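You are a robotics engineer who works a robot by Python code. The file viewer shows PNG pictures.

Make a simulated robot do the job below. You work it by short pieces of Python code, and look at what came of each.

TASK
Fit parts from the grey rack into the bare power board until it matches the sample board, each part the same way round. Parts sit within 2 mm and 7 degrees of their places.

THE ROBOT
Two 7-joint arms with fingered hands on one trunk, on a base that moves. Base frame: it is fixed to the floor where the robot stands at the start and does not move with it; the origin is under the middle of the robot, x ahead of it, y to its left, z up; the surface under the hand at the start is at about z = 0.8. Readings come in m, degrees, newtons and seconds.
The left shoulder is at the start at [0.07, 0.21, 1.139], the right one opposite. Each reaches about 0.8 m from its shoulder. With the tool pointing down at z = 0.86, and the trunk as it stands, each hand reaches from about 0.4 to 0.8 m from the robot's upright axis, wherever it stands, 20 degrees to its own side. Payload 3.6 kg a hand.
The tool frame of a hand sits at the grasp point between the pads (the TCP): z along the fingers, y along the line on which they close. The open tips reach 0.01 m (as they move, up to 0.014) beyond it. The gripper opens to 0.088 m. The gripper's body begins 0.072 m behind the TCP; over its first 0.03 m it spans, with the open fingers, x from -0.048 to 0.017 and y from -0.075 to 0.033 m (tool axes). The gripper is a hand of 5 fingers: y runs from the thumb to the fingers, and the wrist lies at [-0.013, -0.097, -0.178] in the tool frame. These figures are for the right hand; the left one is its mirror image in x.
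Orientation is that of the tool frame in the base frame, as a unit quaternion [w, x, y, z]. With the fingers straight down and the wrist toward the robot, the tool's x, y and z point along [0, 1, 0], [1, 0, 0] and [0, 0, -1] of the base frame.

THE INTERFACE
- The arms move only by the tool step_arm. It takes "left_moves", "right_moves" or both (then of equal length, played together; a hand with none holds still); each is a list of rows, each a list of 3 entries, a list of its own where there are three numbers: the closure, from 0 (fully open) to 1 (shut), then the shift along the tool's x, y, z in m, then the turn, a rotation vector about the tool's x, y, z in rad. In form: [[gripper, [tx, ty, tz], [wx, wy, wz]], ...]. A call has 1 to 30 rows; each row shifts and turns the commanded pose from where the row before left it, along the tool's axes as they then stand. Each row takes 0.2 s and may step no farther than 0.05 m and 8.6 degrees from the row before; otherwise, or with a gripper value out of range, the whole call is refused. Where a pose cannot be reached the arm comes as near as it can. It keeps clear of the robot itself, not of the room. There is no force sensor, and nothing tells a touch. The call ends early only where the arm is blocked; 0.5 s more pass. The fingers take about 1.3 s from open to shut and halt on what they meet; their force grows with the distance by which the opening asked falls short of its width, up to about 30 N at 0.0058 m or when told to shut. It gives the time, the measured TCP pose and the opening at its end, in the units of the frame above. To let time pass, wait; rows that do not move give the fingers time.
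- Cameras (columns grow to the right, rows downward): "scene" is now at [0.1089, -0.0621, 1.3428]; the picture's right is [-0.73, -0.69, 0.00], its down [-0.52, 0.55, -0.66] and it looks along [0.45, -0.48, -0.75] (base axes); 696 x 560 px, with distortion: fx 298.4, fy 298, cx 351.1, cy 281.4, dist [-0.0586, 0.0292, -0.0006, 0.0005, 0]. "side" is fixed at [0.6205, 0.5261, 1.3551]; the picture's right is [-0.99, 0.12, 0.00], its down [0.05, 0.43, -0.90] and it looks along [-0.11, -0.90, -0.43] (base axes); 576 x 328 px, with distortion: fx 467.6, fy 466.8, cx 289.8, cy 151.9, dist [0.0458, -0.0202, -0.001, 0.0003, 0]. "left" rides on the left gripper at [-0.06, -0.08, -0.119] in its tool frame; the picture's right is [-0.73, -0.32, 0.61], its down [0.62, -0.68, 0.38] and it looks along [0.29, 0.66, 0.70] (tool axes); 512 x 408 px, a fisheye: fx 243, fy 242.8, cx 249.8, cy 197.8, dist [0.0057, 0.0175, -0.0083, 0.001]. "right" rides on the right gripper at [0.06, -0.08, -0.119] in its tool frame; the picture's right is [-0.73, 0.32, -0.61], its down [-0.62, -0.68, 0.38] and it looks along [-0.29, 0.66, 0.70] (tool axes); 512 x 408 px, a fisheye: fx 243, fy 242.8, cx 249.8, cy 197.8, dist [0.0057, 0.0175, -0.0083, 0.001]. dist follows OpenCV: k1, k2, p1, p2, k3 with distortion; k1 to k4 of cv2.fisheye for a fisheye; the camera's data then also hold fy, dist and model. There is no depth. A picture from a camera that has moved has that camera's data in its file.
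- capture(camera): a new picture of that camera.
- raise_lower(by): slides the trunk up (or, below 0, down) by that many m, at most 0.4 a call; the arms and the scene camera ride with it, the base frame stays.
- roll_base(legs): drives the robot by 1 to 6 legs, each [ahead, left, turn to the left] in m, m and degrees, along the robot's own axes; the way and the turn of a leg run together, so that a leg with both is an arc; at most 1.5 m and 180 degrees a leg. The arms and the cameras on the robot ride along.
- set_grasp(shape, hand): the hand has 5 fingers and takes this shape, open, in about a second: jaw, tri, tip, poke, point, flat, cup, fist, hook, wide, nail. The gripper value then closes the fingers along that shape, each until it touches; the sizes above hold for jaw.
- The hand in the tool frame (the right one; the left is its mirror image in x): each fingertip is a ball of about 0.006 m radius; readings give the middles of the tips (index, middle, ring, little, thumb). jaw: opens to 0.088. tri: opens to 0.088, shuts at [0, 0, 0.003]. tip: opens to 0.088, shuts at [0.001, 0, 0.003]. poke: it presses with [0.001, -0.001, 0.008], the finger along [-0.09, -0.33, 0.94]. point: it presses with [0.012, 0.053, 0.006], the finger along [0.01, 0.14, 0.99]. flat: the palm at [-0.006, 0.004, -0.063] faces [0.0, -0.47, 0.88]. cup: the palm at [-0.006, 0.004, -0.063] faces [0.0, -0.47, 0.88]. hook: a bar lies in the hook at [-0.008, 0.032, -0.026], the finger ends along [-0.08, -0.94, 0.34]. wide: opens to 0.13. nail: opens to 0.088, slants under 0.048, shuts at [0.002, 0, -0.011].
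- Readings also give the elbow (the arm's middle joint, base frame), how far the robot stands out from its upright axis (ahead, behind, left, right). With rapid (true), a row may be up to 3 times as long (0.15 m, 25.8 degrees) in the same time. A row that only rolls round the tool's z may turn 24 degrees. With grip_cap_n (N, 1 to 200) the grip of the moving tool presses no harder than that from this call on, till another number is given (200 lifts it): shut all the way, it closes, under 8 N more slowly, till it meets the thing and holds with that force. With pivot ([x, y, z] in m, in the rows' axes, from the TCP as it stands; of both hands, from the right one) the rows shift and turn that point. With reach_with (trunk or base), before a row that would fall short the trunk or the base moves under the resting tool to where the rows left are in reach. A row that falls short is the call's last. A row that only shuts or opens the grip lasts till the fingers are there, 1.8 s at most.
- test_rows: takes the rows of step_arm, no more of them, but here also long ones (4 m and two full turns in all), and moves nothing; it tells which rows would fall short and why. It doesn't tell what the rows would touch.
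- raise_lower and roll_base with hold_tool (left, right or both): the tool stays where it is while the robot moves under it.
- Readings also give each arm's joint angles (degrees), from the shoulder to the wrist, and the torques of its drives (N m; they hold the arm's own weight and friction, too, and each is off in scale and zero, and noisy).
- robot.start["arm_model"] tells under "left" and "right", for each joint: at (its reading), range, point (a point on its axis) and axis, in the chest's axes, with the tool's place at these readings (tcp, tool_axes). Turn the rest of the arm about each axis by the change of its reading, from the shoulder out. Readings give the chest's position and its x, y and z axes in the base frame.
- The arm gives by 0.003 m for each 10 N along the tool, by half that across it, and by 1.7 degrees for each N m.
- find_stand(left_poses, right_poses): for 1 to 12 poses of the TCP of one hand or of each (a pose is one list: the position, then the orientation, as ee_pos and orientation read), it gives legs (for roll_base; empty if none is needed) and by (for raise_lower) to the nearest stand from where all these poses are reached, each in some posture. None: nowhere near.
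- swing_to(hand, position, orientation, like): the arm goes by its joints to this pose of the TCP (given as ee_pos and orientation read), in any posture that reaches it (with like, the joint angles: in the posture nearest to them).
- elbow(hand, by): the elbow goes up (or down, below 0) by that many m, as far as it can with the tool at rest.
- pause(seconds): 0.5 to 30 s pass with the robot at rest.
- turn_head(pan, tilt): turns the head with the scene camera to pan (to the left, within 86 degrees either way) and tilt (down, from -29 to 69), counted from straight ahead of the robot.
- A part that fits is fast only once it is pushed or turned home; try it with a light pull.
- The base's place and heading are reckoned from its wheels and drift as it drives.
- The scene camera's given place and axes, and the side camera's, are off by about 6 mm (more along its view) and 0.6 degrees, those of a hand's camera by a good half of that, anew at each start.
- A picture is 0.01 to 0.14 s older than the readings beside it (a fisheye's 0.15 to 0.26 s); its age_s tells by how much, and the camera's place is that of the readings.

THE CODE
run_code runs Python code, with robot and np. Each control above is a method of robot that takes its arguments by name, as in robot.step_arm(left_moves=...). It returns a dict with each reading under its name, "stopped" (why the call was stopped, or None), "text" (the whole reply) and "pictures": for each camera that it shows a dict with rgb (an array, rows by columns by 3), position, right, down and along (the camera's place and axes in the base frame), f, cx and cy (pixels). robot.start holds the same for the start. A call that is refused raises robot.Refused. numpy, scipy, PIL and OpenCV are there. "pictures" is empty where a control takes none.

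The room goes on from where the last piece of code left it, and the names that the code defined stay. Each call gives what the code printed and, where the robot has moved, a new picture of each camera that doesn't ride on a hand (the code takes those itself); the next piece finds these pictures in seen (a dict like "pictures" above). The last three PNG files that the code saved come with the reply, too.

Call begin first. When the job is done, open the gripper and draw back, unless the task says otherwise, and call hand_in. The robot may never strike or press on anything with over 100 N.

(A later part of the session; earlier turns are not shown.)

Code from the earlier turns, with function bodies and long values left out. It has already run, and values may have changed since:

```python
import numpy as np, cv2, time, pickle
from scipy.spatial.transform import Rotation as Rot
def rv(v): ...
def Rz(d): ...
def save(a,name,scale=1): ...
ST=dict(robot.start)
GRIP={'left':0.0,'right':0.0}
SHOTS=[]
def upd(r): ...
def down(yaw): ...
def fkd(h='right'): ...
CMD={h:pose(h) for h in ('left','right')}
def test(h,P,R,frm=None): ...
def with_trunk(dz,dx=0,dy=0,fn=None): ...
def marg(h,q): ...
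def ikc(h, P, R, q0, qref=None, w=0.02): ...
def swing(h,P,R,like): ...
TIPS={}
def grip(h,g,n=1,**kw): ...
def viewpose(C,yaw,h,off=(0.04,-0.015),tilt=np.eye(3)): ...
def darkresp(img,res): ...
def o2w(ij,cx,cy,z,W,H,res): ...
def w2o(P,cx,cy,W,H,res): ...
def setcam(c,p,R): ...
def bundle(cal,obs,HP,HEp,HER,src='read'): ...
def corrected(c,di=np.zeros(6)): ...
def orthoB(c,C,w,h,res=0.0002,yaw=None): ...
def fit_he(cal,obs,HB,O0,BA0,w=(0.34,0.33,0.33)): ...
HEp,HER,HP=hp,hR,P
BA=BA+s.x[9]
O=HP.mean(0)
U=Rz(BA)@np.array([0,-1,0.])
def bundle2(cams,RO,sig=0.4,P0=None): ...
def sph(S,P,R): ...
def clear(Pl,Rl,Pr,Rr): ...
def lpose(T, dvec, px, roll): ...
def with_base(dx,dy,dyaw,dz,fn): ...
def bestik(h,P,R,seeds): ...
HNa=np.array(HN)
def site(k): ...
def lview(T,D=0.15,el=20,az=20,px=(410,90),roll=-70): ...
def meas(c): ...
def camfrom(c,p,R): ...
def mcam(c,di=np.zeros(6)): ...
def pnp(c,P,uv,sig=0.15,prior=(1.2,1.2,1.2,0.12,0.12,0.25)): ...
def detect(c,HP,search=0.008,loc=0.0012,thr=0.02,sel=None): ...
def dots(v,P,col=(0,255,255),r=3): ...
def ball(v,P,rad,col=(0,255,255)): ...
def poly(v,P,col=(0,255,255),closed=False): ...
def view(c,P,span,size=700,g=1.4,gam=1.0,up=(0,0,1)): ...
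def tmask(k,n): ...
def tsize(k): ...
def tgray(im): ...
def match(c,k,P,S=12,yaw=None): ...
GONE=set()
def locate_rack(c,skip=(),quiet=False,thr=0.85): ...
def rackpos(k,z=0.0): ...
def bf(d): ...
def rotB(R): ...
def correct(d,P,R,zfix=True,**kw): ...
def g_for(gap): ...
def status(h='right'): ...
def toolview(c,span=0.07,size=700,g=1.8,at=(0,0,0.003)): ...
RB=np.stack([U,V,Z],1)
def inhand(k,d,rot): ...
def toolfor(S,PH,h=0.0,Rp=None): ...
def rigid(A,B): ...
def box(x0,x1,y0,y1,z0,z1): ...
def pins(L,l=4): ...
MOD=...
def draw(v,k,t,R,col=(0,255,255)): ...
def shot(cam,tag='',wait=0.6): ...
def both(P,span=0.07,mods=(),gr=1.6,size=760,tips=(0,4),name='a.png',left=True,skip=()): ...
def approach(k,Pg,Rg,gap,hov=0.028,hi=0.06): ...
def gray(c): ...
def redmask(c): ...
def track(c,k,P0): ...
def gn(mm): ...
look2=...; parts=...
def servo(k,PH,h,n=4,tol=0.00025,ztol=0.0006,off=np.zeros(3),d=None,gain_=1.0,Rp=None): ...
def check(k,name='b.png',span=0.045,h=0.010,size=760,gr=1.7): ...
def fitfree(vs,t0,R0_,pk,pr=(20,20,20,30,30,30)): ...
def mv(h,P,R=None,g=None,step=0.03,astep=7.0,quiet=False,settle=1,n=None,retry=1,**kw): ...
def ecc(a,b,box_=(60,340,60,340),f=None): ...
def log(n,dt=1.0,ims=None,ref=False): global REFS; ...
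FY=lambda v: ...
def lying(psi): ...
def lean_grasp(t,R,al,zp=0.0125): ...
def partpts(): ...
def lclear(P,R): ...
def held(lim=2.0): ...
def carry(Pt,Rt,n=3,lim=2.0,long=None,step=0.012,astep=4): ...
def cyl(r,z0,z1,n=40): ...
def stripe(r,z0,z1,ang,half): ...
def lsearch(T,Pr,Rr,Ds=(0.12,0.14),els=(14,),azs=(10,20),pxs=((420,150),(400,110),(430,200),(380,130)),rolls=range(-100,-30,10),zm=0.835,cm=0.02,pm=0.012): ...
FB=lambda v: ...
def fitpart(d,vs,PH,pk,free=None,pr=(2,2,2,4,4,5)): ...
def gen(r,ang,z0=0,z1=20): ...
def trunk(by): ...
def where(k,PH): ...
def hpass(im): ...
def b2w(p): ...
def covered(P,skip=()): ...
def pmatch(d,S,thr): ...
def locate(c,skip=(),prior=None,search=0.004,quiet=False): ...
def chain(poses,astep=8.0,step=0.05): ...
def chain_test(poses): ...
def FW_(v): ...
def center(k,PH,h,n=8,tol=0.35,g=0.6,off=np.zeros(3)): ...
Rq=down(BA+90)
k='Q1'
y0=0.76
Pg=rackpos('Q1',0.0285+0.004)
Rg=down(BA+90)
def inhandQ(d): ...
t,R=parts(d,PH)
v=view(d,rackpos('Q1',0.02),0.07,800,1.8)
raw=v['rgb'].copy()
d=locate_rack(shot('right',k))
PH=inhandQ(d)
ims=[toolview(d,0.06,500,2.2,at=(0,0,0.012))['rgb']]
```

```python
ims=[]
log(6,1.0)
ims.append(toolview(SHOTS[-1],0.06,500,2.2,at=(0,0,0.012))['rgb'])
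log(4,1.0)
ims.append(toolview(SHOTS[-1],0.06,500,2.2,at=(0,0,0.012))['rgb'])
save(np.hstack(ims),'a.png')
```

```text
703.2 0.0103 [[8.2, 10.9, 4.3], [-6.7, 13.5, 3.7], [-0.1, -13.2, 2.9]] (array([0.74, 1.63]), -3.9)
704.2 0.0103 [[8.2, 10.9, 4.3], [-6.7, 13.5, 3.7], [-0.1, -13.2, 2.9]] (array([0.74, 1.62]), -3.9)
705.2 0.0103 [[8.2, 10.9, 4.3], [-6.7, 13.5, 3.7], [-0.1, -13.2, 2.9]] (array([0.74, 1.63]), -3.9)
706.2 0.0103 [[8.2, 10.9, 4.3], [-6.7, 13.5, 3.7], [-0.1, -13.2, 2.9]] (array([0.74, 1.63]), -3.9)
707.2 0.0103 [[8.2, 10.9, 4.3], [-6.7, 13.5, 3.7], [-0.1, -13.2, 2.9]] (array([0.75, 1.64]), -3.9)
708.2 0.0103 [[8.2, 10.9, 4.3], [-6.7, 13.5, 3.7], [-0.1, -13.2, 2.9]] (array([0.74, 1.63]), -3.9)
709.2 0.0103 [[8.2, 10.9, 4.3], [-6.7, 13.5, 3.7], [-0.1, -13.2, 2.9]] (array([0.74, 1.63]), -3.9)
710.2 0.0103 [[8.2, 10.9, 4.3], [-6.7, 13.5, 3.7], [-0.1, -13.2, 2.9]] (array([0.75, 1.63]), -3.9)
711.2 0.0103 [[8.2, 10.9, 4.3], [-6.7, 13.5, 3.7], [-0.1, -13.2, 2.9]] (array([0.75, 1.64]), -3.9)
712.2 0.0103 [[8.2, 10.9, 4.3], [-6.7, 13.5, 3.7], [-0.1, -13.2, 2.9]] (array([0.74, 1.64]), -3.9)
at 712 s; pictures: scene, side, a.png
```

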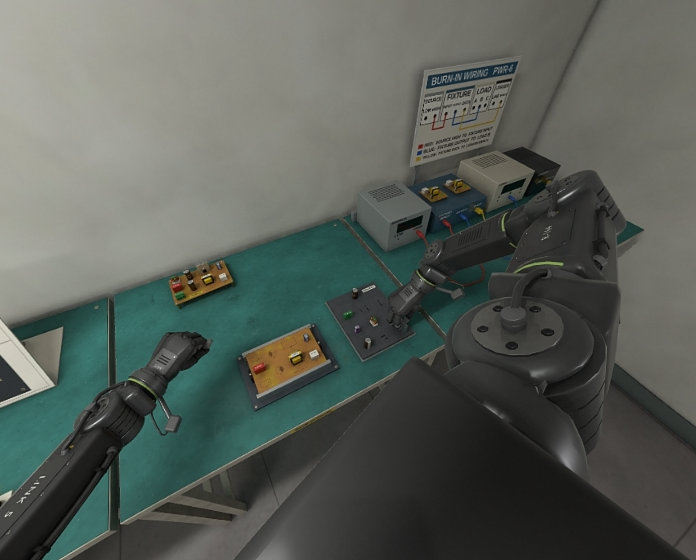

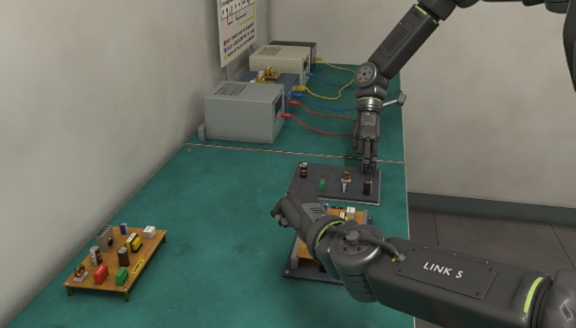

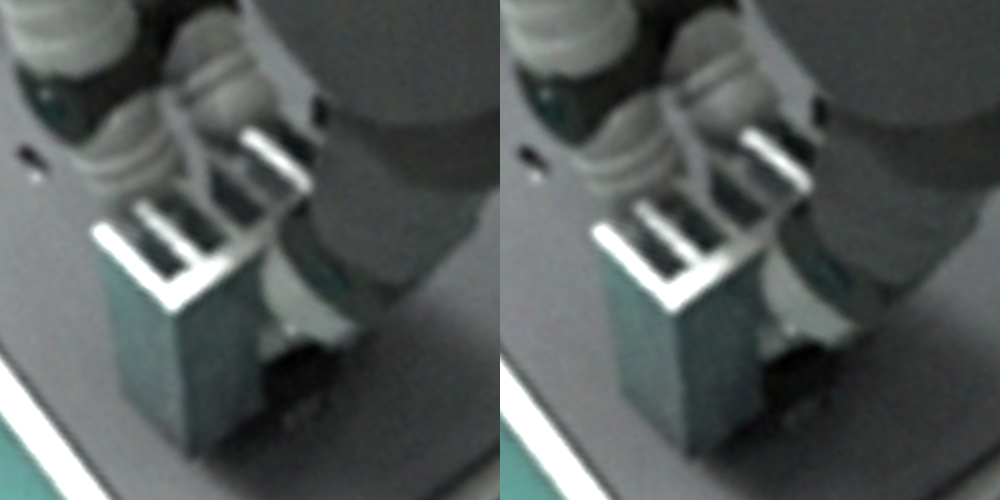

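```python
TRK=(0,0,0.010)
REFS=SHOTS[-1]
ims=[toolview(SHOTS[-1],0.06,500,2.2,at=(0,0,0.012))['rgb']]
d=locate_rack(SHOTS[-1]); print(bf(d['P']-Pg))
mv('right',CMD['right'][0]+[0,0,0.0022],CMD['right'][1],step=0.001,quiet=True)
log(3,1.0)
d=locate_rack(SHOTS[-1]); print(bf(d['P']-Pg))
ims.append(toolview(SHOTS[-1],0.06,500,2.2,at=(0,0,0.012))['rgb'])
ims.append(np.dstack([ims[0].mean(2),ims[1].mean(2),ims[1].mean(2)]).astype(np.uint8))
save(np.hstack(ims),'a.png')
```

```text
rack ['B', 'KIT'] [0.11 0.17] di [ 0.92  0.55 -1.79  0.01  0.03 -0.01]
[-0.94  0.18  2.34]
714.3 0.0102 [[8.2, 10.9, 4.3], [-6.7, 13.5, 3.7], [-0.1, -13.2, 2.9]] (array([0.04, 0.18]), -0.2)
715.3 0.0102 [[8.2, 10.9, 4.3], [-6.7, 13.5, 3.7], [-0.1, -13.2, 2.9]] (array([0.04, 0.17]), -0.2)
716.3 0.0102 [[8.2, 10.9, 4.3], [-6.7, 13.5, 3.7], [-0.1, -13.2, 2.9]] (array([0.04, 0.18]), -0.2)
rack ['B', 'KIT'] [0.05 0.13] di [-0.2   0.47 -1.84  0.01  0.02  0.01]
[ 0.01 -0.55  4.58]
at 716 s; pictures: scene, side, a.png
```

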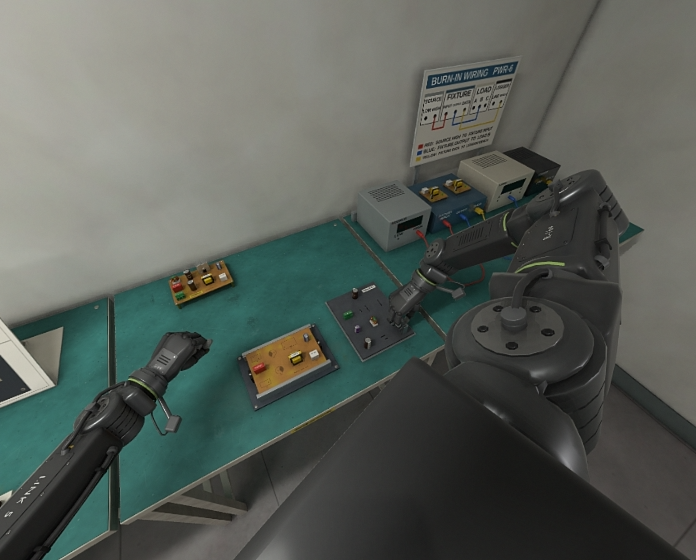

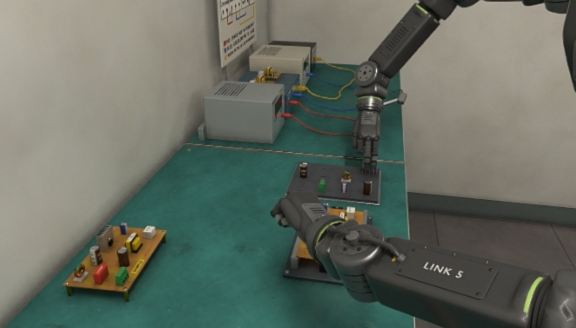

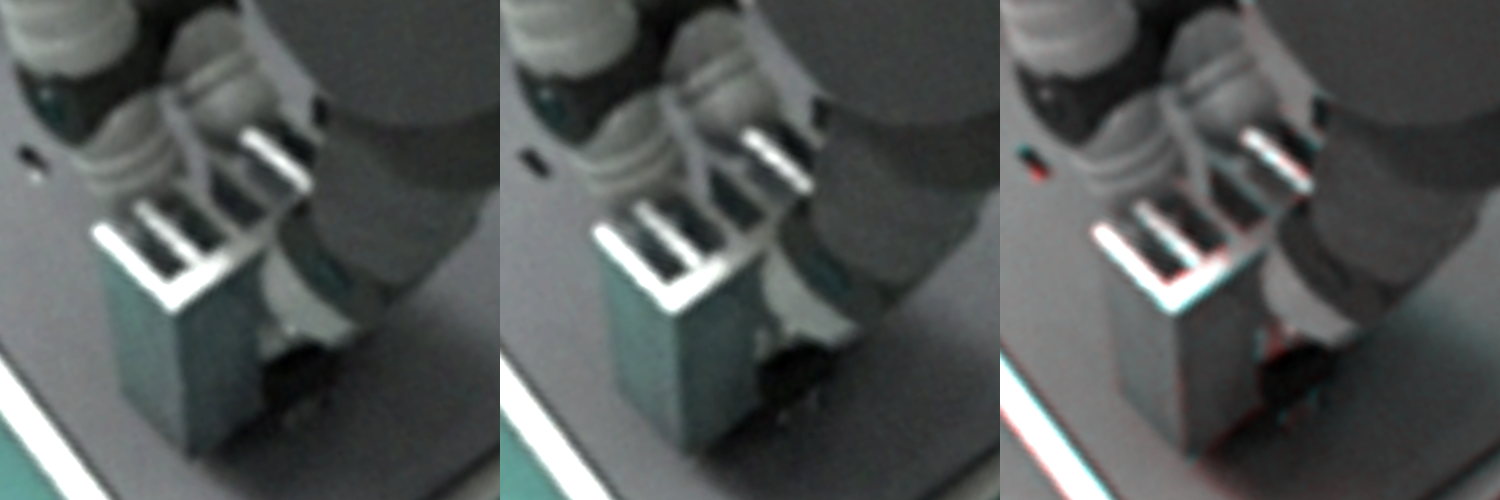

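```python
mv('right',CMD['right'][0]+[0,0,0.004],CMD['right'][1],step=0.001,quiet=True)
log(2,1.0)
ims=[ims[1],toolview(SHOTS[-1],0.06,500,2.2,at=(0,0,0.012))['rgb']]
e=ecc(REFS,SHOTS[-1])
if e is not None and np.abs(e[0]).max()<1.0:
    mv('right',CMD['right'][0]+[0,0,0.012],CMD['right'][1],step=0.003,quiet=True)
    log(2,1.0)
    ims.append(toolview(SHOTS[-1],0.06,500,2.2,at=(0,0,0.012))['rgb'])
save(np.hstack(ims),'a.png')
GONE.add('Q1')
S=site('Q1')
PH=(PH[0]+[0,0,0.0022],PH[1])
Pt,Rt=toolfor(S,PH,0.012); print(Pt)
res=lsearch(S+[0,0,0.008],Pt,Rt,Ds=(0.12,0.14,0.16),els=(10,14,18),azs=(-30,-15,0,15),pxs=((400,110),),rolls=range(-100,-50,10))
for r_ in res[:25]: print(r_)
```

```text
718.5 0.0102 [[8.2, 10.9, 4.3], [-6.7, 13.5, 3.7], [-0.1, -13.2, 2.9]] (array([0.09, 0.16]), -0.6)
719.5 0.0102 [[8.2, 10.9, 4.3], [-6.7, 13.5, 3.7], [-0.1, -13.2, 2.9]] (array([0.09, 0.16]), -0.6)
721.9 0.0102 [[8.2, 10.9, 4.3], [-6.7, 13.5, 3.7], [-0.1, -13.2, 2.9]] (array([0.06, 0.14]), -0.6)
722.9 0.0102 [[8.2, 10.9, 4.3], [-6.7, 13.5, 3.7], [-0.1, -13.2, 2.9]] (array([0.06, 0.14]), -0.6)
[ 0.4742 -0.2322  0.8784]
(0.16, 18, 15, (400, 110), -70, 0.026, 0.867, 0.047, array([ 51., -13., -82.,  18.,  -2.,  39.,  26.]), 10)
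at 723 s; pictures: scene, side, a.png
```

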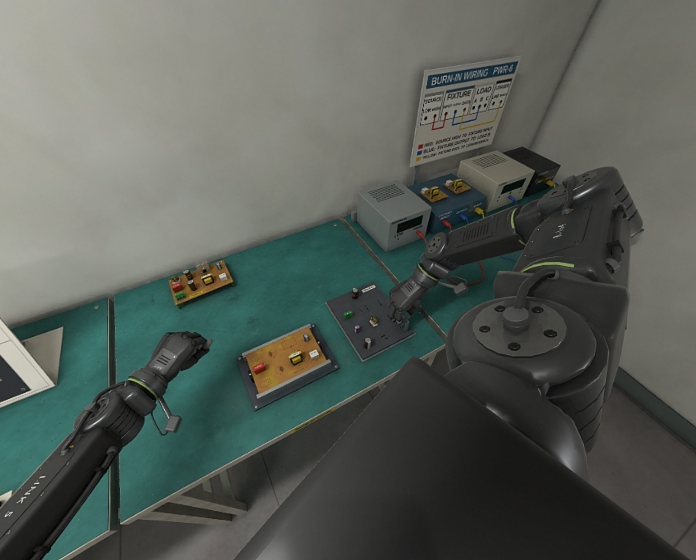

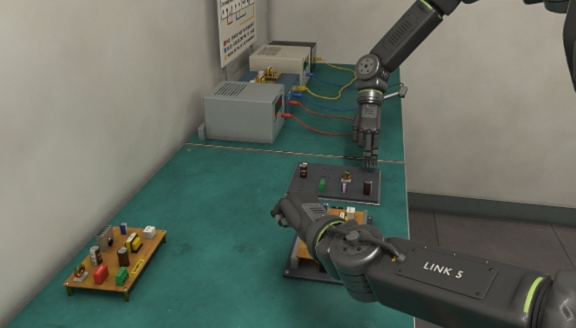

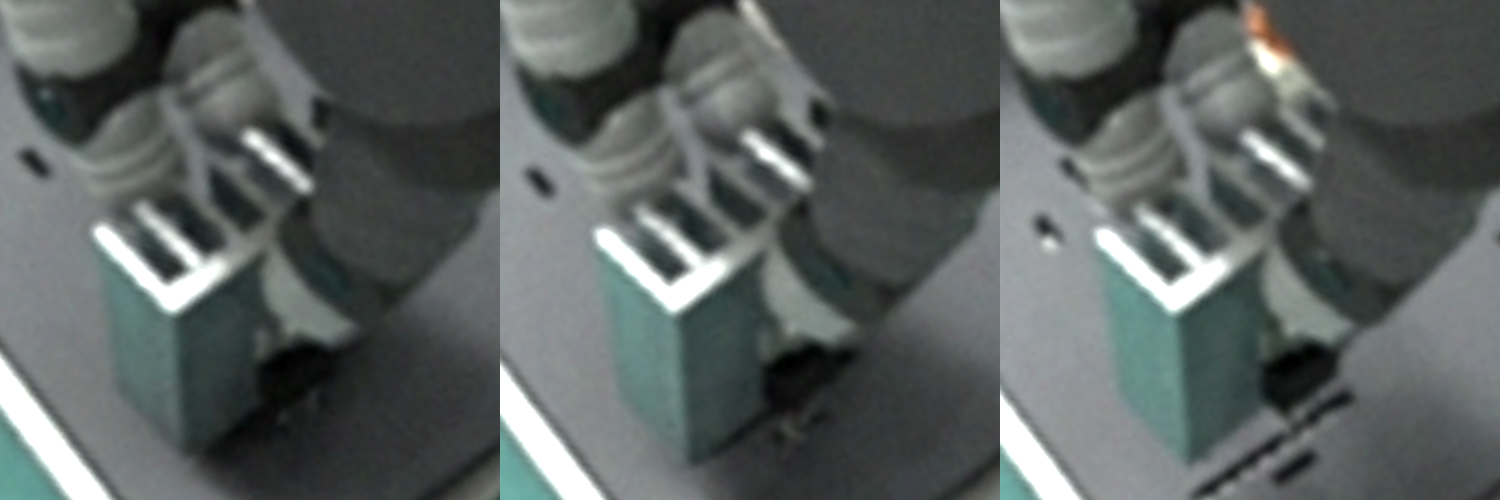

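```python
REFS=SHOTS[-1]
p0,r0=CMD['right']; Pu=p0.copy(); Pu[2]=0.908; Ph=Pt.copy(); Ph[2]=0.908
chain_test([(Pu,r0),((Pu+Ph)/2,down(BA+45)),(Ph,Rt),(Pt-[0,0,0.012],Rt)])
mv('right',Pu,r0,step=0.006,quiet=True)
def heldg():
    c=shot('right',wait=0.5); print('  held?',ST['right_finger_gap'],(np.array(ST['right_fingertips'])[[0,1,4]]*1000).round(1).tolist(),ecc(REFS,c,box_=(90,230,60,220)))
    return toolview(c,0.06,400,2.2,at=(0,0,0.012))['rgb']
ims=[heldg()]
g0=ST['right_finger_gap']
dv=Rot.from_matrix(Rt@r0.T).as_rotvec()
for f in (0.25,0.5,0.75,1.0):
    mv('right',Pu+(Ph-Pu)*f,rv(dv*f)@r0,step=0.012,astep=4); ims.append(heldg())
    if abs(ST['right_finger_gap']-g0)>0.0008: print('gap changed'); break
save(np.hstack(ims),'a.png')
```

```text
6 every row is in reach
  held? 0.0102 [[8.2, 10.9, 4.3], [-6.7, 13.5, 3.7], [-0.1, -13.2, 2.9]] (array([0.01, 0.02]), -0.1)
right cmd [ 0.3418 -0.4103  0.908 ] read-cmd mm [ 1.1  2.4 -3.6] deg [ 0.24 -0.06  0.21] gap 0.0102 q [  62   94 -105  106  129  -26  -76]
  held? 0.0102 [[8.2, 10.9, 4.3], [-6.7, 13.5, 3.7], [-0.1, -13.2, 2.9]] (array([-0.26,  0.12]), -0.6)
right cmd [ 0.3859 -0.351   0.908 ] read-cmd mm [ 0.1  2.8 -2.8] deg [-0.16 -0.04  0.03] gap 0.0102 q [ 58  88 -99 117  48 -19  26]
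  held? 0.0102 [[8.2, 10.9, 4.3], [-6.7, 13.5, 3.7], [-0.1, -13.2, 2.9]] (array([-0.08,  0.45]), 0.3)
right cmd [ 0.4301 -0.2916  0.908 ] read-cmd mm [-1.1  3.8 -2.7] deg [0.04 0.07 0.14] gap 0.0102 q [ 53  74 -91 121  21 -46  73]
  held? 0.0102 [[8.2, 10.9, 4.3], [-6.7, 13.5, 3.7], [-0.1, -13.2, 2.9]] (array([0.35, 0.62]), 1.7)
right cmd [ 0.4742 -0.2322  0.908 ] read-cmd mm [ 1.1  4.3 -2.7] deg [0.14 0.29 0.5 ] gap 0.0102 q [ 54  56 -88 116  21 -73  93]
  held? 0.0102 [[8.2, 10.9, 4.3], [-6.7, 13.5, 3.7], [-0.1, -13.2, 2.9]] None
at 736 s; pictures: scene, side, a.png
```

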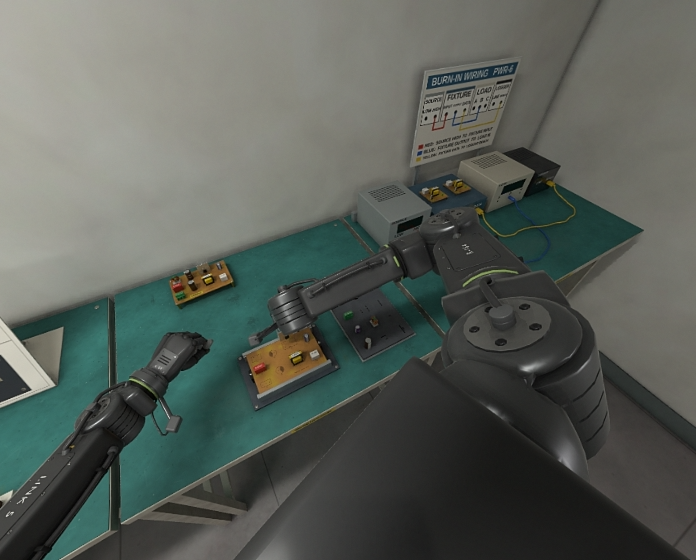

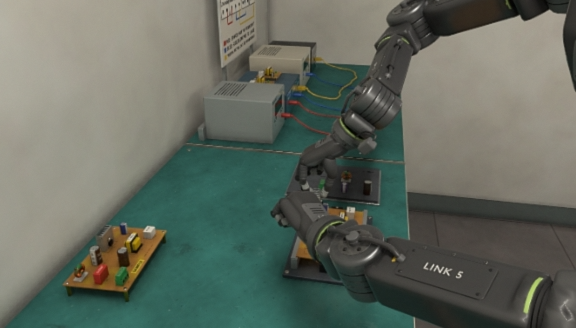

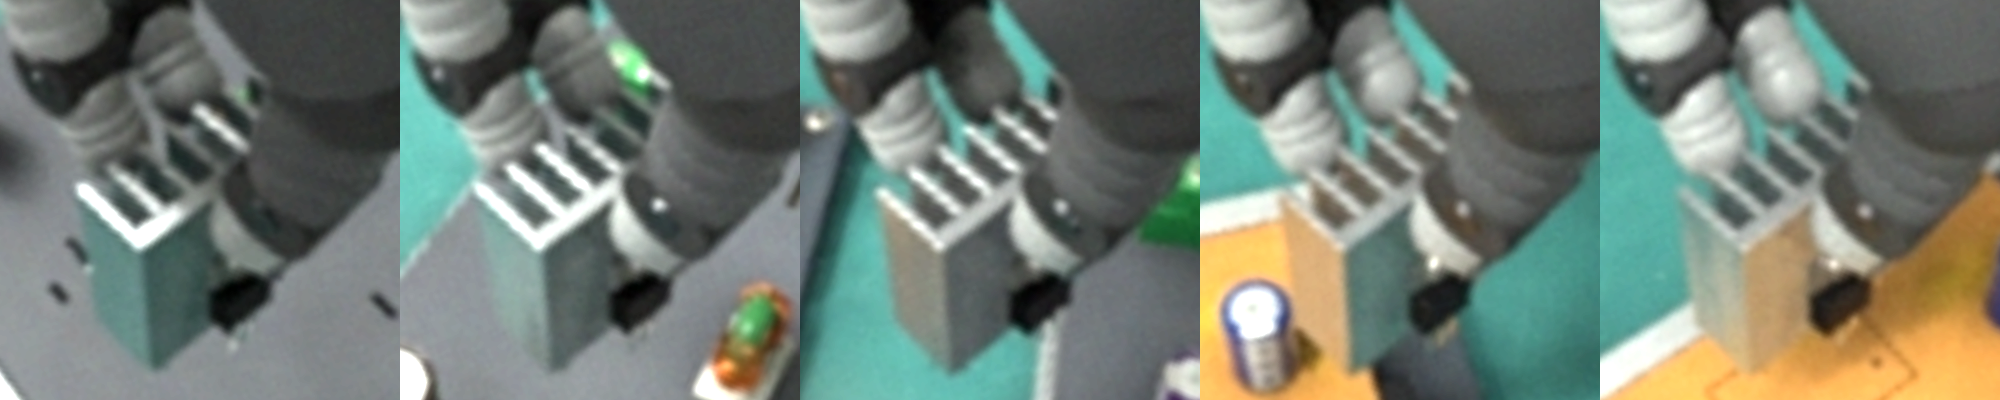

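```python
d=locate(shot('right',k),skip=(k,))
Pt,Rt=toolfor(S,PH,0.014)
mv('right',CMD['right'][0]+(Pt-d['P']),Rt@d['R'].T@CMD['right'][1],step=0.005)
d=locate(shot('right',k),skip=(k,)); t,R=parts(d,PH); print(bf(t-S),rotB(R@RB.T))
res=lsearch(S+[0,0,0.012],Pt,Rt,Ds=(0.12,0.14,0.16),els=(8,12,16),azs=(10,20,30,40),pxs=((400,110),(420,150),(380,80)),rolls=range(-100,-40,10),cm=0.015)
for r_ in res[:40]: print(r_)
```

```text
right n 50 med res 0.1 di [-0.3  -0.14 -1.81 -0.07  0.04  0.29]
right cmd [ 0.4733 -0.2342  0.8836] read-cmd mm [-1.5  4.3 -2.6] deg [0.16 0.11 0.1 ] gap 0.0102 q [ 51  54 -88 113  18 -71  95]
right n 47 med res 0.09 di [ 0.32 -0.17 -1.62 -0.04  0.    0.22]
[-0.08 -0.86 14.04] [ 0.09  0.07 -0.19]
(0.12, 12, 30, (380, 80), -70, 0.023, 0.847, 0.014, array([ 44.,  -8., -80.,  35.,  39.,  17., -16.]), 14)
(0.12, 12, 30, (400, 110), -80, 0.027, 0.844, 0.014, array([ 45., -13., -82.,  22.,  29.,  29.,   7.]), 9)
(0.12, 16, 40, (400, 110), -80, 0.026, 0.847, 0.015, array([ 38.,  -4., -74.,  47.,  76.,  15., -50.]), 18)
(0.12, 16, 40, (380, 80), -70, 0.02, 0.851, 0.018, array([ 36.,  -4., -69.,  51., -73., -13.,  85.]), 18)
(0.12, 16, 40, (420, 150), -90, 0.026, 0.846, 0.014, array([ 39.,  -6., -77.,  40.,  53.,  23., -15.]), 17)
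(0.12, 16, 30, (380, 80), -70, 0.019, 0.851, 0.018, array([ 44.,  -8., -78.,  39.,  43.,  11., -22.]), 15)
(0.12, 16, 30, (400, 110), -80, 0.024, 0.847, 0.017, array([ 45., -10., -81.,  30.,  30.,  20.,   4.]), 12)
(0.14, 8, 20, (380, 80), -60, 0.022, 0.841, 0.023, array([ 47., -13., -82.,  20.,  16.,  38.,   3.]), 10)
(0.14, 12, 40, (400, 110), -70, 0.024, 0.85, 0.014, array([ 33.,   0., -68.,  55.,  56.,  17., -45.]), 23)
(0.14, 12, 40, (380, 80), -70, 0.035, 0.851, 0.015, array([ 34.,   1., -69.,  57.,  93.,  14., -81.]), 23)
(0.14, 12, 40, (420, 150), -80, 0.025, 0.849, 0.012, array([ 35.,  -1., -72.,  48.,  42.,  27., -18.]), 22)
(0.14, 12, 40, (380, 80), -60, 0.023, 0.851, 0.015, array([ 30.,  -0., -63.,  60.,  78.,  13., -81.]), 22)
(0.14, 12, 30, (380, 80), -60, 0.021, 0.851, 0.017, array([ 39.,  -1., -72.,  49.,  35.,  15., -28.]), 21)
(0.14, 12, 30, (380, 80), -70, 0.033, 0.851, 0.018, array([ 41.,  -3., -74.,  45.,  34.,  13., -16.]), 20)
(0.14, 12, 30, (400, 110), -70, 0.023, 0.85, 0.017, array([ 41.,  -3., -76.,  42.,  27.,  23.,  -7.]), 19)
(0.14, 12, 30, (400, 110), -80, 0.035, 0.848, 0.017, array([ 42.,  -5., -77.,  37.,  27.,  23.,   3.]), 18)
(0.14, 12, 30, (420, 150), -80, 0.023, 0.849, 0.016, array([ 43.,  -8., -79.,  30.,  24.,  37.,   8.]), 15)
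(0.14, 12, 20, (380, 80), -60, 0.019, 0.851, 0.025, array([ 47.,  -9., -81.,  30.,  13.,  29.,   3.]), 14)
(0.14, 12, 30, (420, 150), -90, 0.035, 0.848, 0.015, array([ 44., -11., -80.,  22.,  25.,  38.,  19.]), 12)
(0.14, 12, 20, (380, 80), -70, 0.031, 0.851, 0.025, array([ 49., -15., -83.,  16.,   9.,  32.,  18.]), 8)
(0.14, 16, 40, (380, 80), -70, 0.032, 0.856, 0.02, array([ 35.,   1., -71.,  60., -61., -14.,  74.]), 24)
(0.14, 16, 40, (400, 110), -70, 0.021, 0.86, 0.023, array([ 32.,   0., -65.,  58.,  68.,  11., -61.]), 23)
(0.14, 16, 40, (420, 150), -80, 0.021, 0.859, 0.022, array([ 35.,   0., -71.,  52.,  45.,  20., -24.]), 23)
(0.14, 16, 40, (380, 80), -60, 0.02, 0.861, 0.025, array([ 34.,   1., -69.,  62., -72., -14.,  73.]), 23)
(0.14, 16, 40, (400, 110), -80, 0.034, 0.852, 0.016, array([ 32.,  -1., -63.,  56.,  72.,   8., -58.]), 22)
(0.14, 16, 40, (420, 150), -90, 0.034, 0.852, 0.016, array([ 36.,  -1., -71.,  50.,  50.,  19., -19.]), 22)
(0.14, 16, 30, (380, 80), -60, 0.018, 0.861, 0.027, array([ 39.,  -2., -69.,  52.,  31.,   8., -29.]), 21)
(0.14, 16, 30, (400, 110), -70, 0.019, 0.86, 0.026, array([ 42.,  -2., -75.,  46.,  26.,  17.,  -8.]), 20)
(0.14, 16, 30, (380, 80), -70, 0.03, 0.856, 0.026, array([ 40.,  -2., -71.,  48.,  29.,   6., -15.]), 20)
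(0.14, 16, 30, (400, 110), -80, 0.032, 0.852, 0.023, array([ 43.,  -3., -77.,  42.,  26.,  15.,   2.]), 19)
(0.14, 16, 30, (420, 150), -80, 0.019, 0.859, 0.025, array([ 43.,  -5., -78.,  37.,  22.,  29.,   8.]), 17)
(0.14, 16, 20, (380, 80), -60, 0.016, 0.861, 0.029, array([ 48.,  -7., -81.,  36.,   8.,  22.,   6.]), 16)
(0.14, 16, 30, (420, 150), -90, 0.032, 0.852, 0.022, array([ 44.,  -7., -79.,  32.,  24.,  28.,  17.]), 16)
(0.14, 16, 20, (380, 80), -70, 0.028, 0.856, 0.029, array([ 49., -10., -83.,  27.,   4.,  22.,  20.]), 12)
(0.14, 16, 20, (400, 110), -70, 0.017, 0.86, 0.028, array([ 49., -13., -83.,  20.,   8.,  35.,  17.]), 9)
(0.16, 8, 40, (400, 110), -60, 0.029, 0.842, 0.015, array([ 28.,   4., -64.,  62.,  38.,  22., -41.]), 27)
(0.16, 8, 40, (400, 110), -50, 0.019, 0.842, 0.015, array([ 28.,   4., -64.,  64.,  34.,  23., -46.]), 27)
(0.16, 8, 40, (420, 150), -60, 0.019, 0.841, 0.014, array([ 31.,   4., -68.,  58.,  26.,  32., -26.]), 27)
(0.16, 8, 30, (380, 80), -50, 0.026, 0.843, 0.019, array([ 35.,   3., -68.,  56.,  25.,  21., -31.]), 26)
(0.16, 8, 40, (400, 110), -70, 0.04, 0.842, 0.015, array([ 29.,   3., -65.,  59.,  43.,  20., -34.]), 26)
at 739 s; pictures: scene, side
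```

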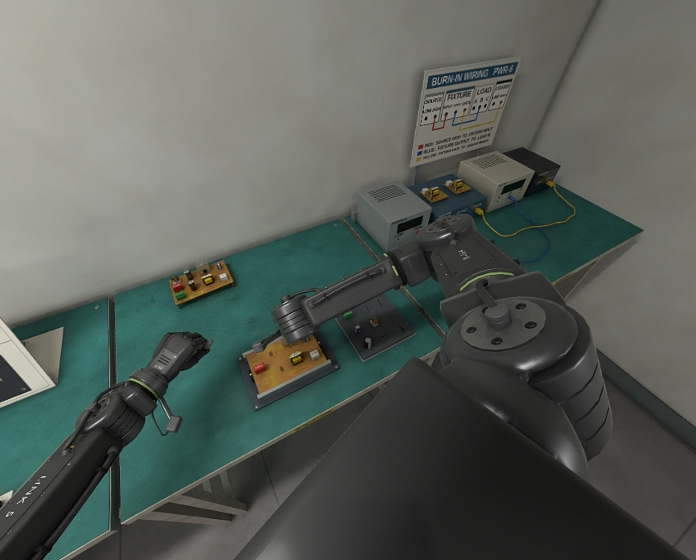

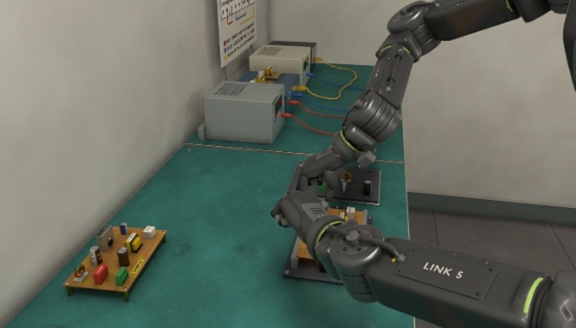

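```python
Pl,Rl=lview(S+[0,0,0.012],0.14,12,30,(380,80),-70)
def lpath_ok(P1,R1,n=10):
    P0,R0_=CMD['left']; dv=Rot.from_matrix(R1@R0_.T).as_rotvec(); o=[]
    for f in np.linspace(0,1,n+1):
        P=P0+(P1-P0)*f; R=rv(dv*f)@R0_; o.append((clear(P,R,*CMD['right'])[0],lclear(P,R),clear(P,R,*CMD['right'])[1]))
    o=np.array(o); print('min clear hand/parts/z',o.min(0).round(3)); return o.min(0)
def lgo(Pl,Rl,back=0.04,up=0.03):
    Pp=Pl-U*back+[0,0,up]
    m=lpath_ok(Pp,Rl); assert m[0]>0.012 and m[1]>0.008
    mv('left',Pp,Rl,quiet=True)
    m=lpath_ok(Pl,Rl); assert m[0]>0.012 and m[1]>0.008
    mv('left',Pl,Rl,step=0.012)
lgo(Pl,Rl)
d,dl,vs=look2('Q1',PH,span=0.066,h=0.027,size=900,gr=1.5,gl=1.3)
```

```text
min clear hand/parts/z [0.069 0.054 0.881]
min clear hand/parts/z [0.036 0.018 0.851]
left cmd [ 0.574  -0.1704  0.8646] read-cmd mm [-0.8 -0.6 -0.7] deg [ 0.21  0.06 -0.11] gap 0.0805 q [ 32  -5 -54  48 -30  11  28]
right n 48 med res 0.09 di [ 0.31 -0.16 -1.59 -0.02 -0.02  0.22]
left n 17 med res 0.18 di [-0.87 -0.35  1.51  0.16 -0.02  0.09]
part at [ 0.08 -0.81 13.99] rot [ 0.1   0.1  -0.19] gap 0.0102
at 743 s; pictures: scene, side, a.png
```

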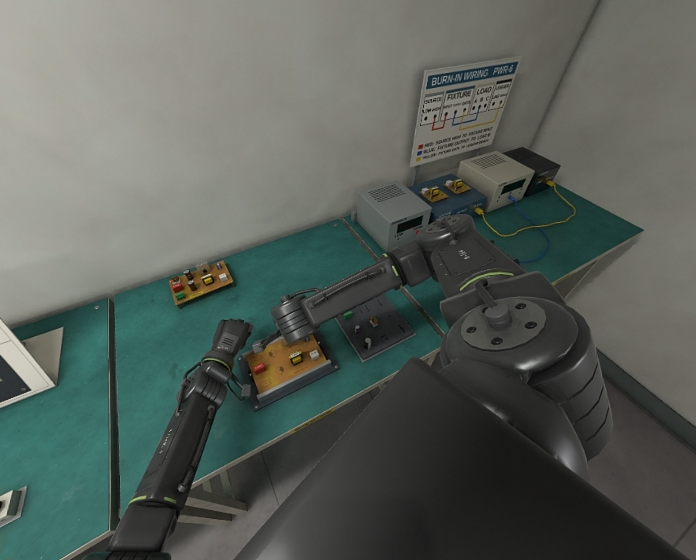

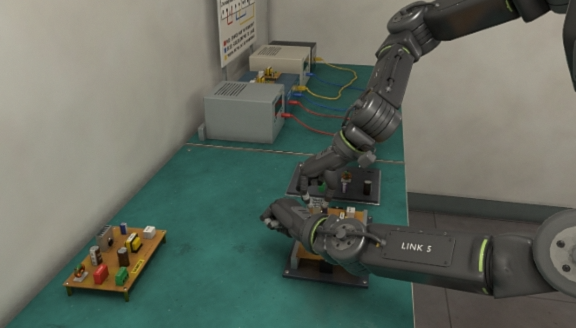

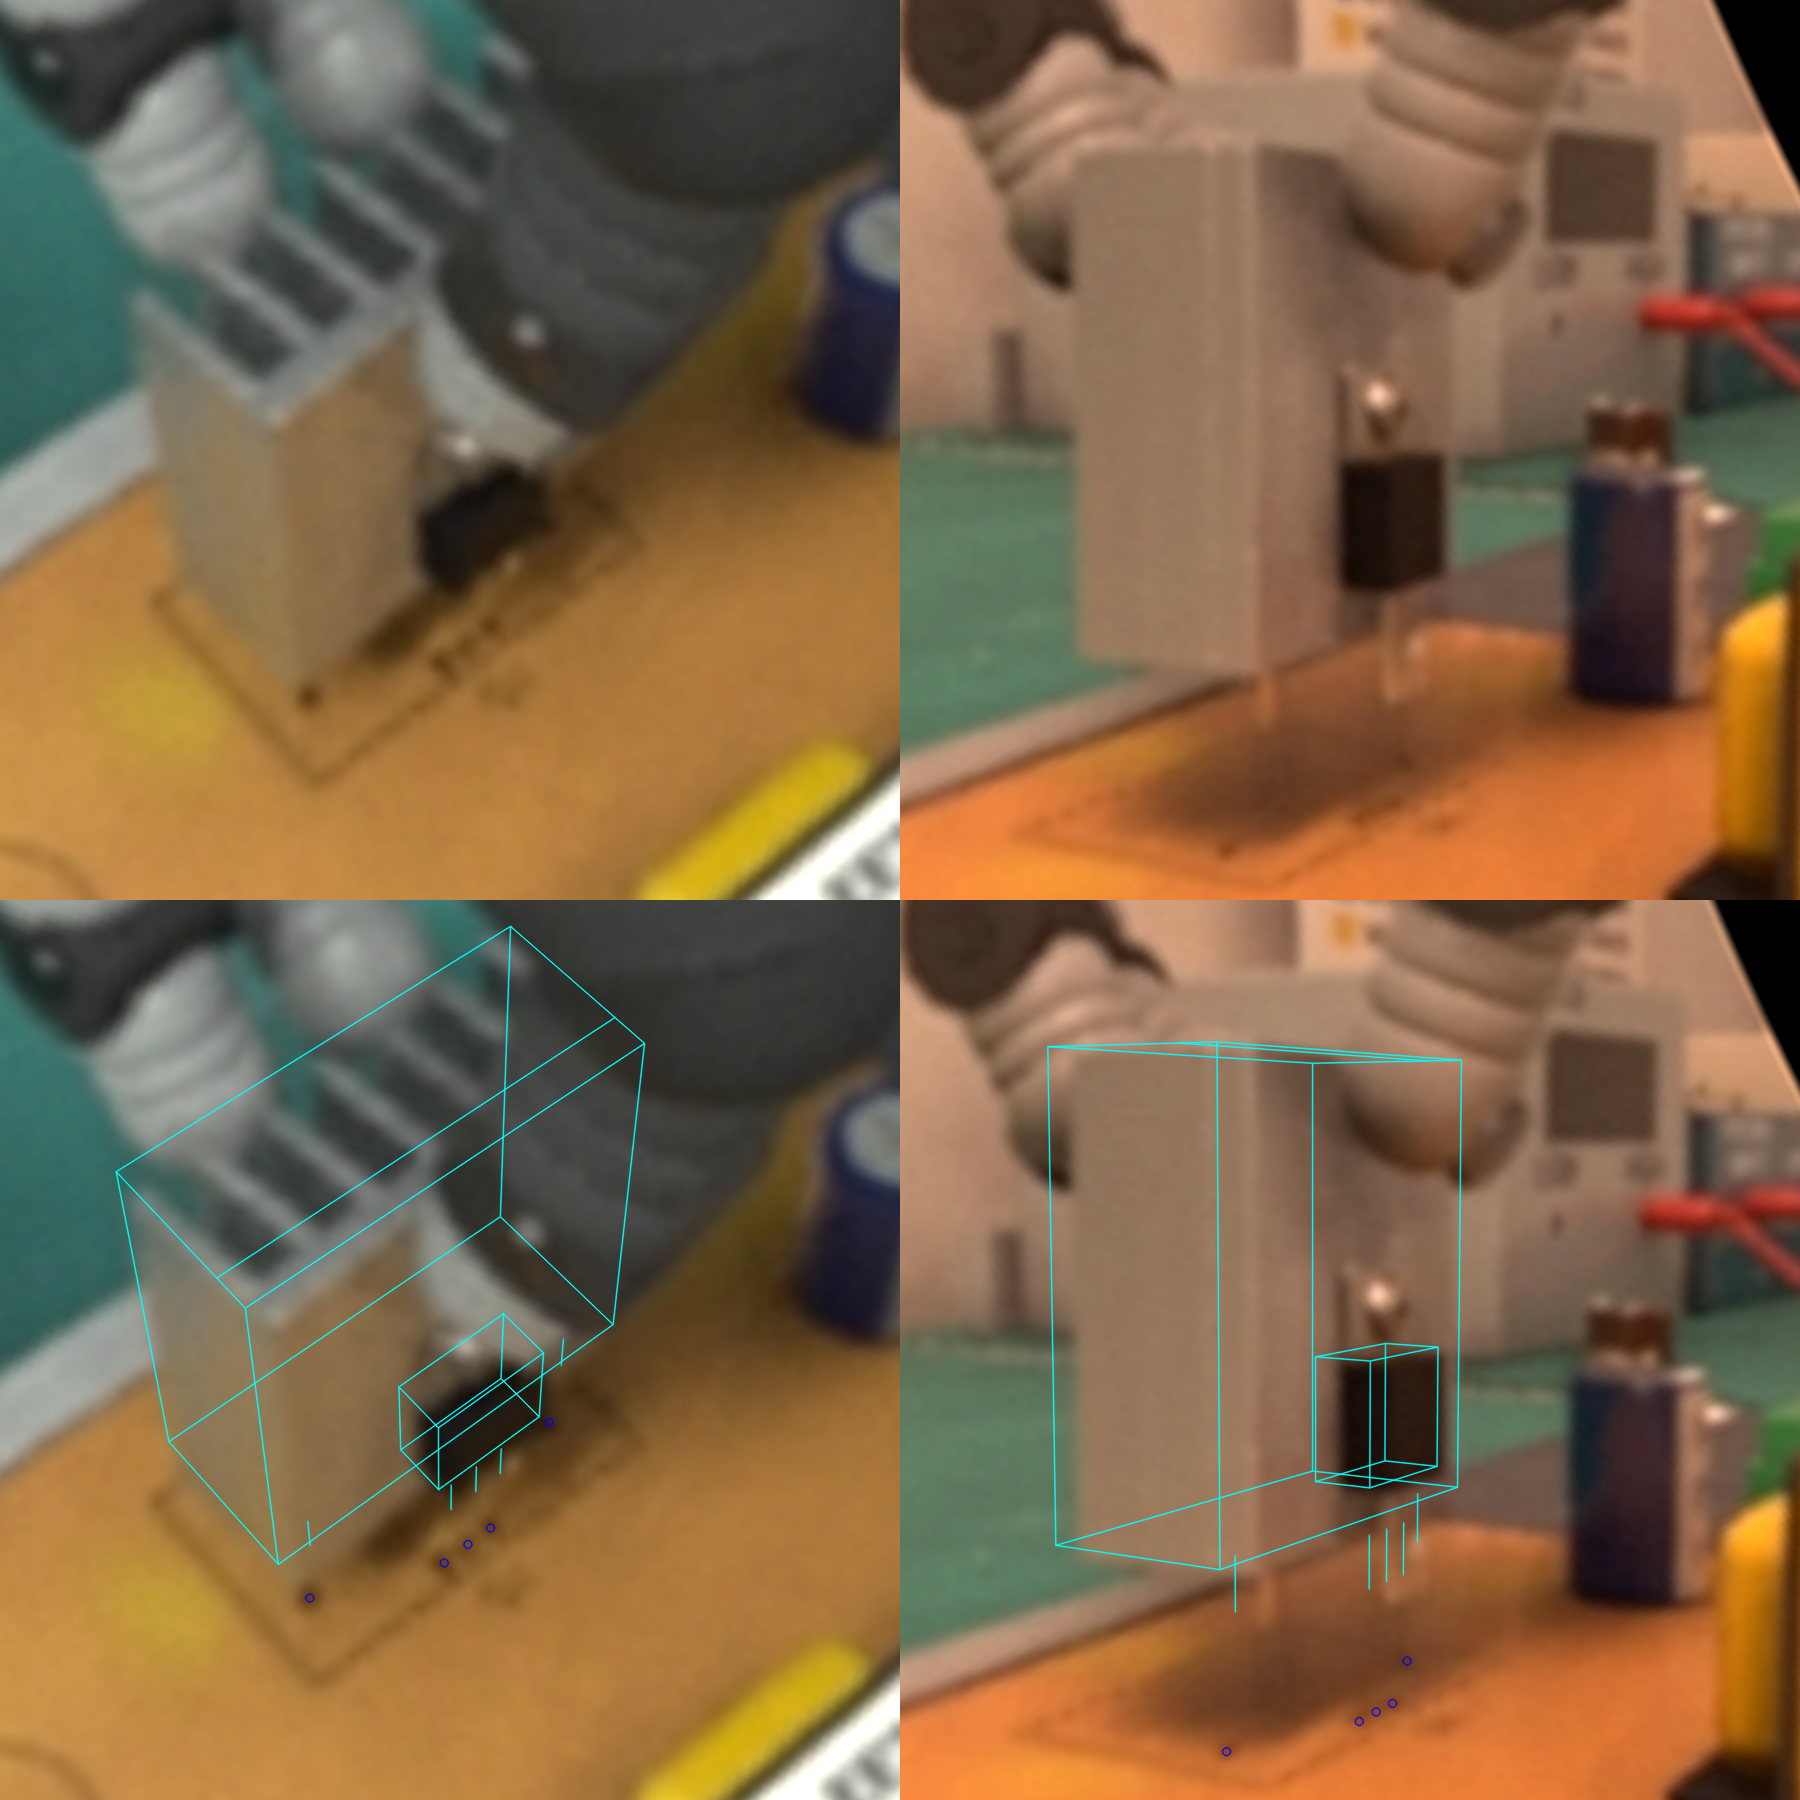

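```python
yb=y0+14
pk=[(0,(-17,yb,34.6),(134,294)),(0,(-17,y0,34.6),(273,424)),(0,(17,yb,34.6),(492,33),6),(0,(-17,y0,0),(299,690),8),
    (0,((-17,yb,0),(-17,yb,34.6)),(160,480)),(0,((-17,y0,34.6),(17,y0,34.6)),(400,325)),
    (1,((-17,yb,0),(-17,yb,34.6)),(175,300),3),(1,((-17,yb,0),(-17,yb,34.6)),(180,600),3),
    (1,((-17,y0,0),(-17,y0,34.6)),(355,200),3),(1,((-17,y0,0),(-17,y0,34.6)),(357,600),3),
    (1,(-17,y0,34.6),(355,146)),(1,(-17,yb,0),(181,657)),(1,(-17,y0,0),(357,676)),
    (1,(-13,2.28,-4),(366,724),(3,8)),(1,(-2.54,-2.28,-4),(490,702),(4,10)),(1,((17,y0,0),(17,y0,34.6)),(553,350),5)]
PH=fitpart(d,vs,PH,pk,pr=(3,3,3,5,5,8))
t,R=parts(d,PH); print(bf(t-S),rotB(R@RB.T))
vs=[view(d,S+[0,0,0.027],0.066,900,1.5),view(dl,S+[0,0,0.027],0.066,900,1.3)]
for v in vs: draw(v,k,t,R); dots(v,HP[HNa==k],(0,0,255),4)
save(np.hstack([v['rgb'] for v in vs]),'a.png')
v=view(dl,S+[0,0,0.008],0.03,800,1.6); raw=v['rgb'].copy(); draw(v,k,t,R); dots(v,HP[HNa==k],(0,0,255),4); save(np.hstack([raw,v['rgb']]),'b.png')
```

```text
change [ 0.23 -1.29 -0.54 -1.15  1.34  5.4 ] sd [0.32 0.26 0.18 0.42 0.6  0.47] res [-0.4  1.1  1.4 -0.4  0.6  0.1  0.6 -0.1  0.9  0.4 -0.8 -0.8 -0.5  0.  -0.5 -0.6 -0.6  0.4  0.2 -0.1  0.2 -0.4  0.1 -0.6  0.2]
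[ 0.31 -2.11 13.45] [-1.05  1.44  5.21]
at 743 s; pictures: a.png, b.png
```

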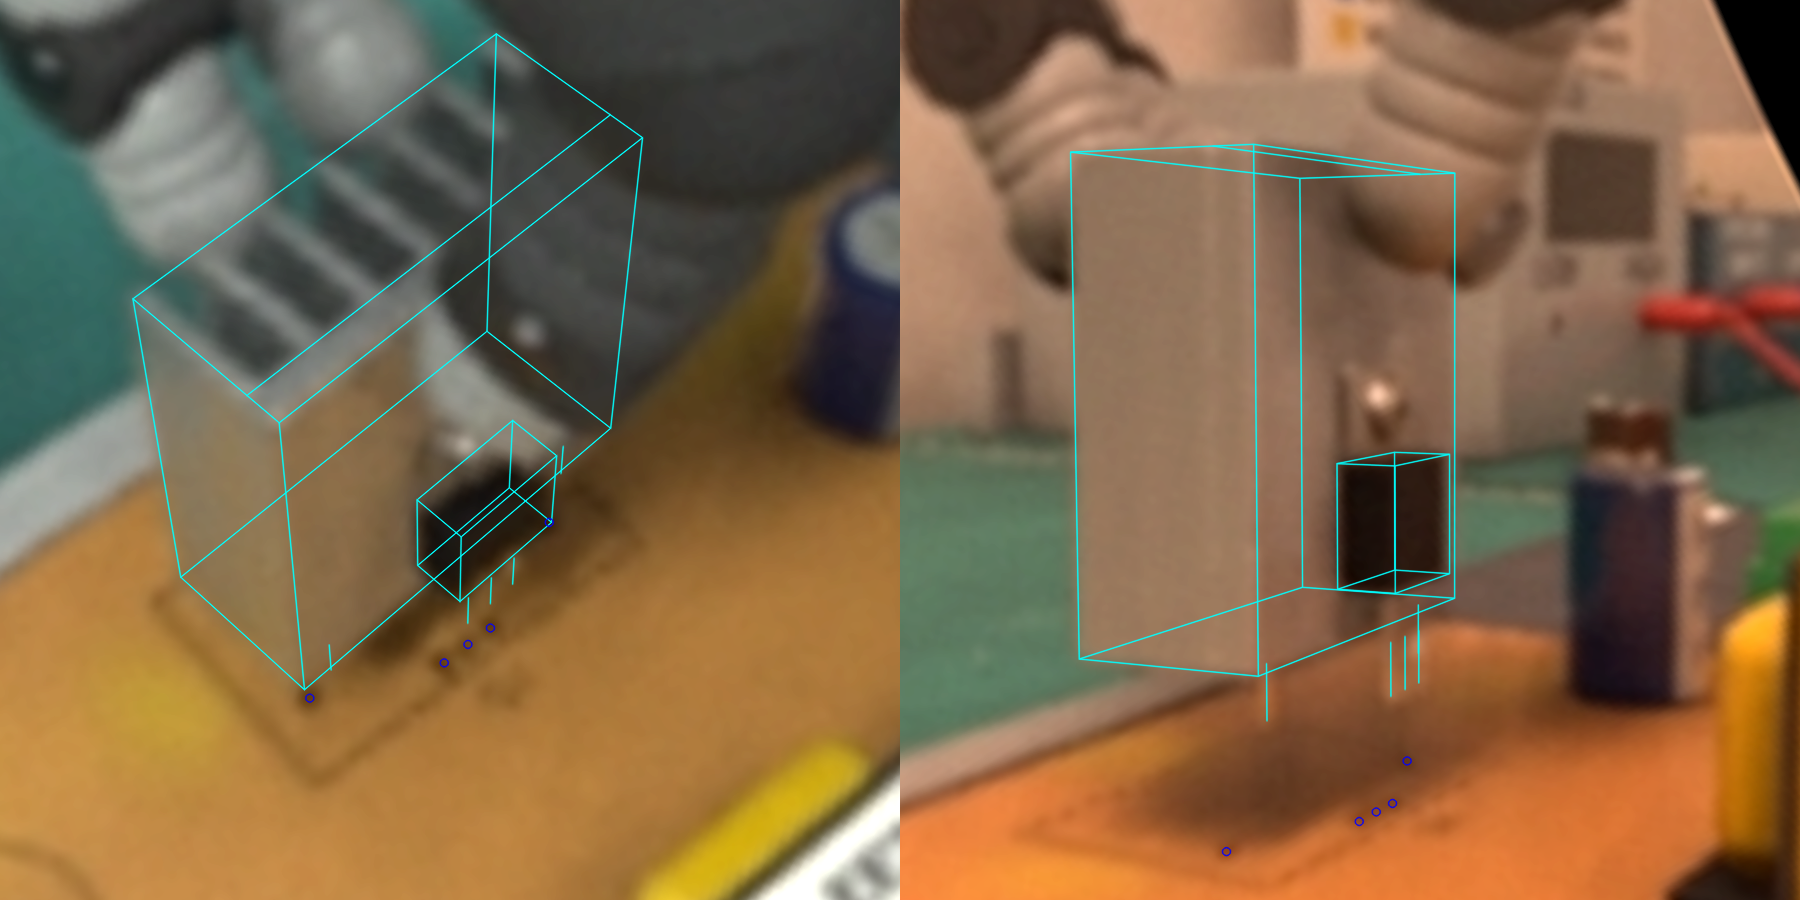

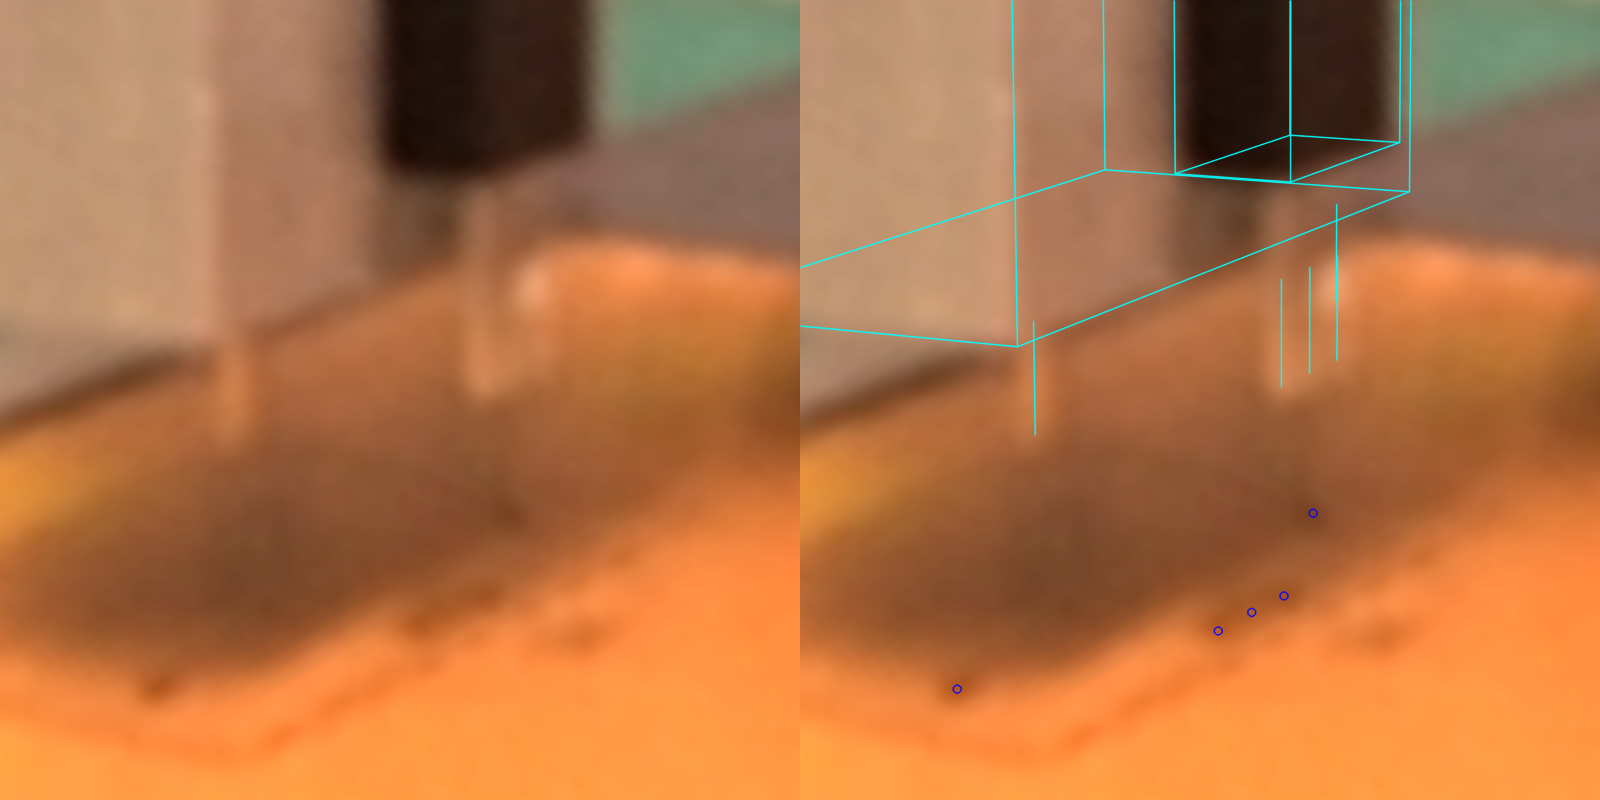

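```python
d=servo('Q1',PH,0.010,n=2,tol=0.0005,d=d)
d,ok=center('Q1',PH,0.0068,n=6,tol=0.35,g=0.8)
d,dl,vs=look2('Q1',PH,span=0.06,h=0.020,size=900,gr=1.5,gl=1.3)
t,R=parts(d,PH)
v=view(dl,S+[0,0,0.005],0.03,800,1.6); raw=v['rgb'].copy(); draw(v,k,t,R); dots(v,HP[HNa==k],(0,0,255),4); save(np.hstack([raw,v['rgb']]),'b.png')
```

```text
off [ 0.31 -2.11  3.45] [-1.05  1.44  5.21] n 48 gap 0.0102
 off [-0.33 -0.11  0.2 ] [ 0.12 -0.11  0.11] n 48 gap 0.0102
 at [-0.33 -0.09 10.24] [ 0.14 -0.11  0.12] n 48 gap 0.0102
 at [-0.26  0.2   7.15] [ 0.11 -0.06  0.11] n 48 gap 0.0102
right n 48 med res 0.08 di [-0.24  0.46 -1.57 -0.04 -0.03  0.28]
left n 15 med res 0.15 di [-0.86 -0.32  1.74  0.09 -0.07  0.11]
part at [-0.24  0.25  7.19] rot [ 0.11 -0.05  0.12] gap 0.0102
at 747 s; pictures: scene, side, a.png, b.png
```

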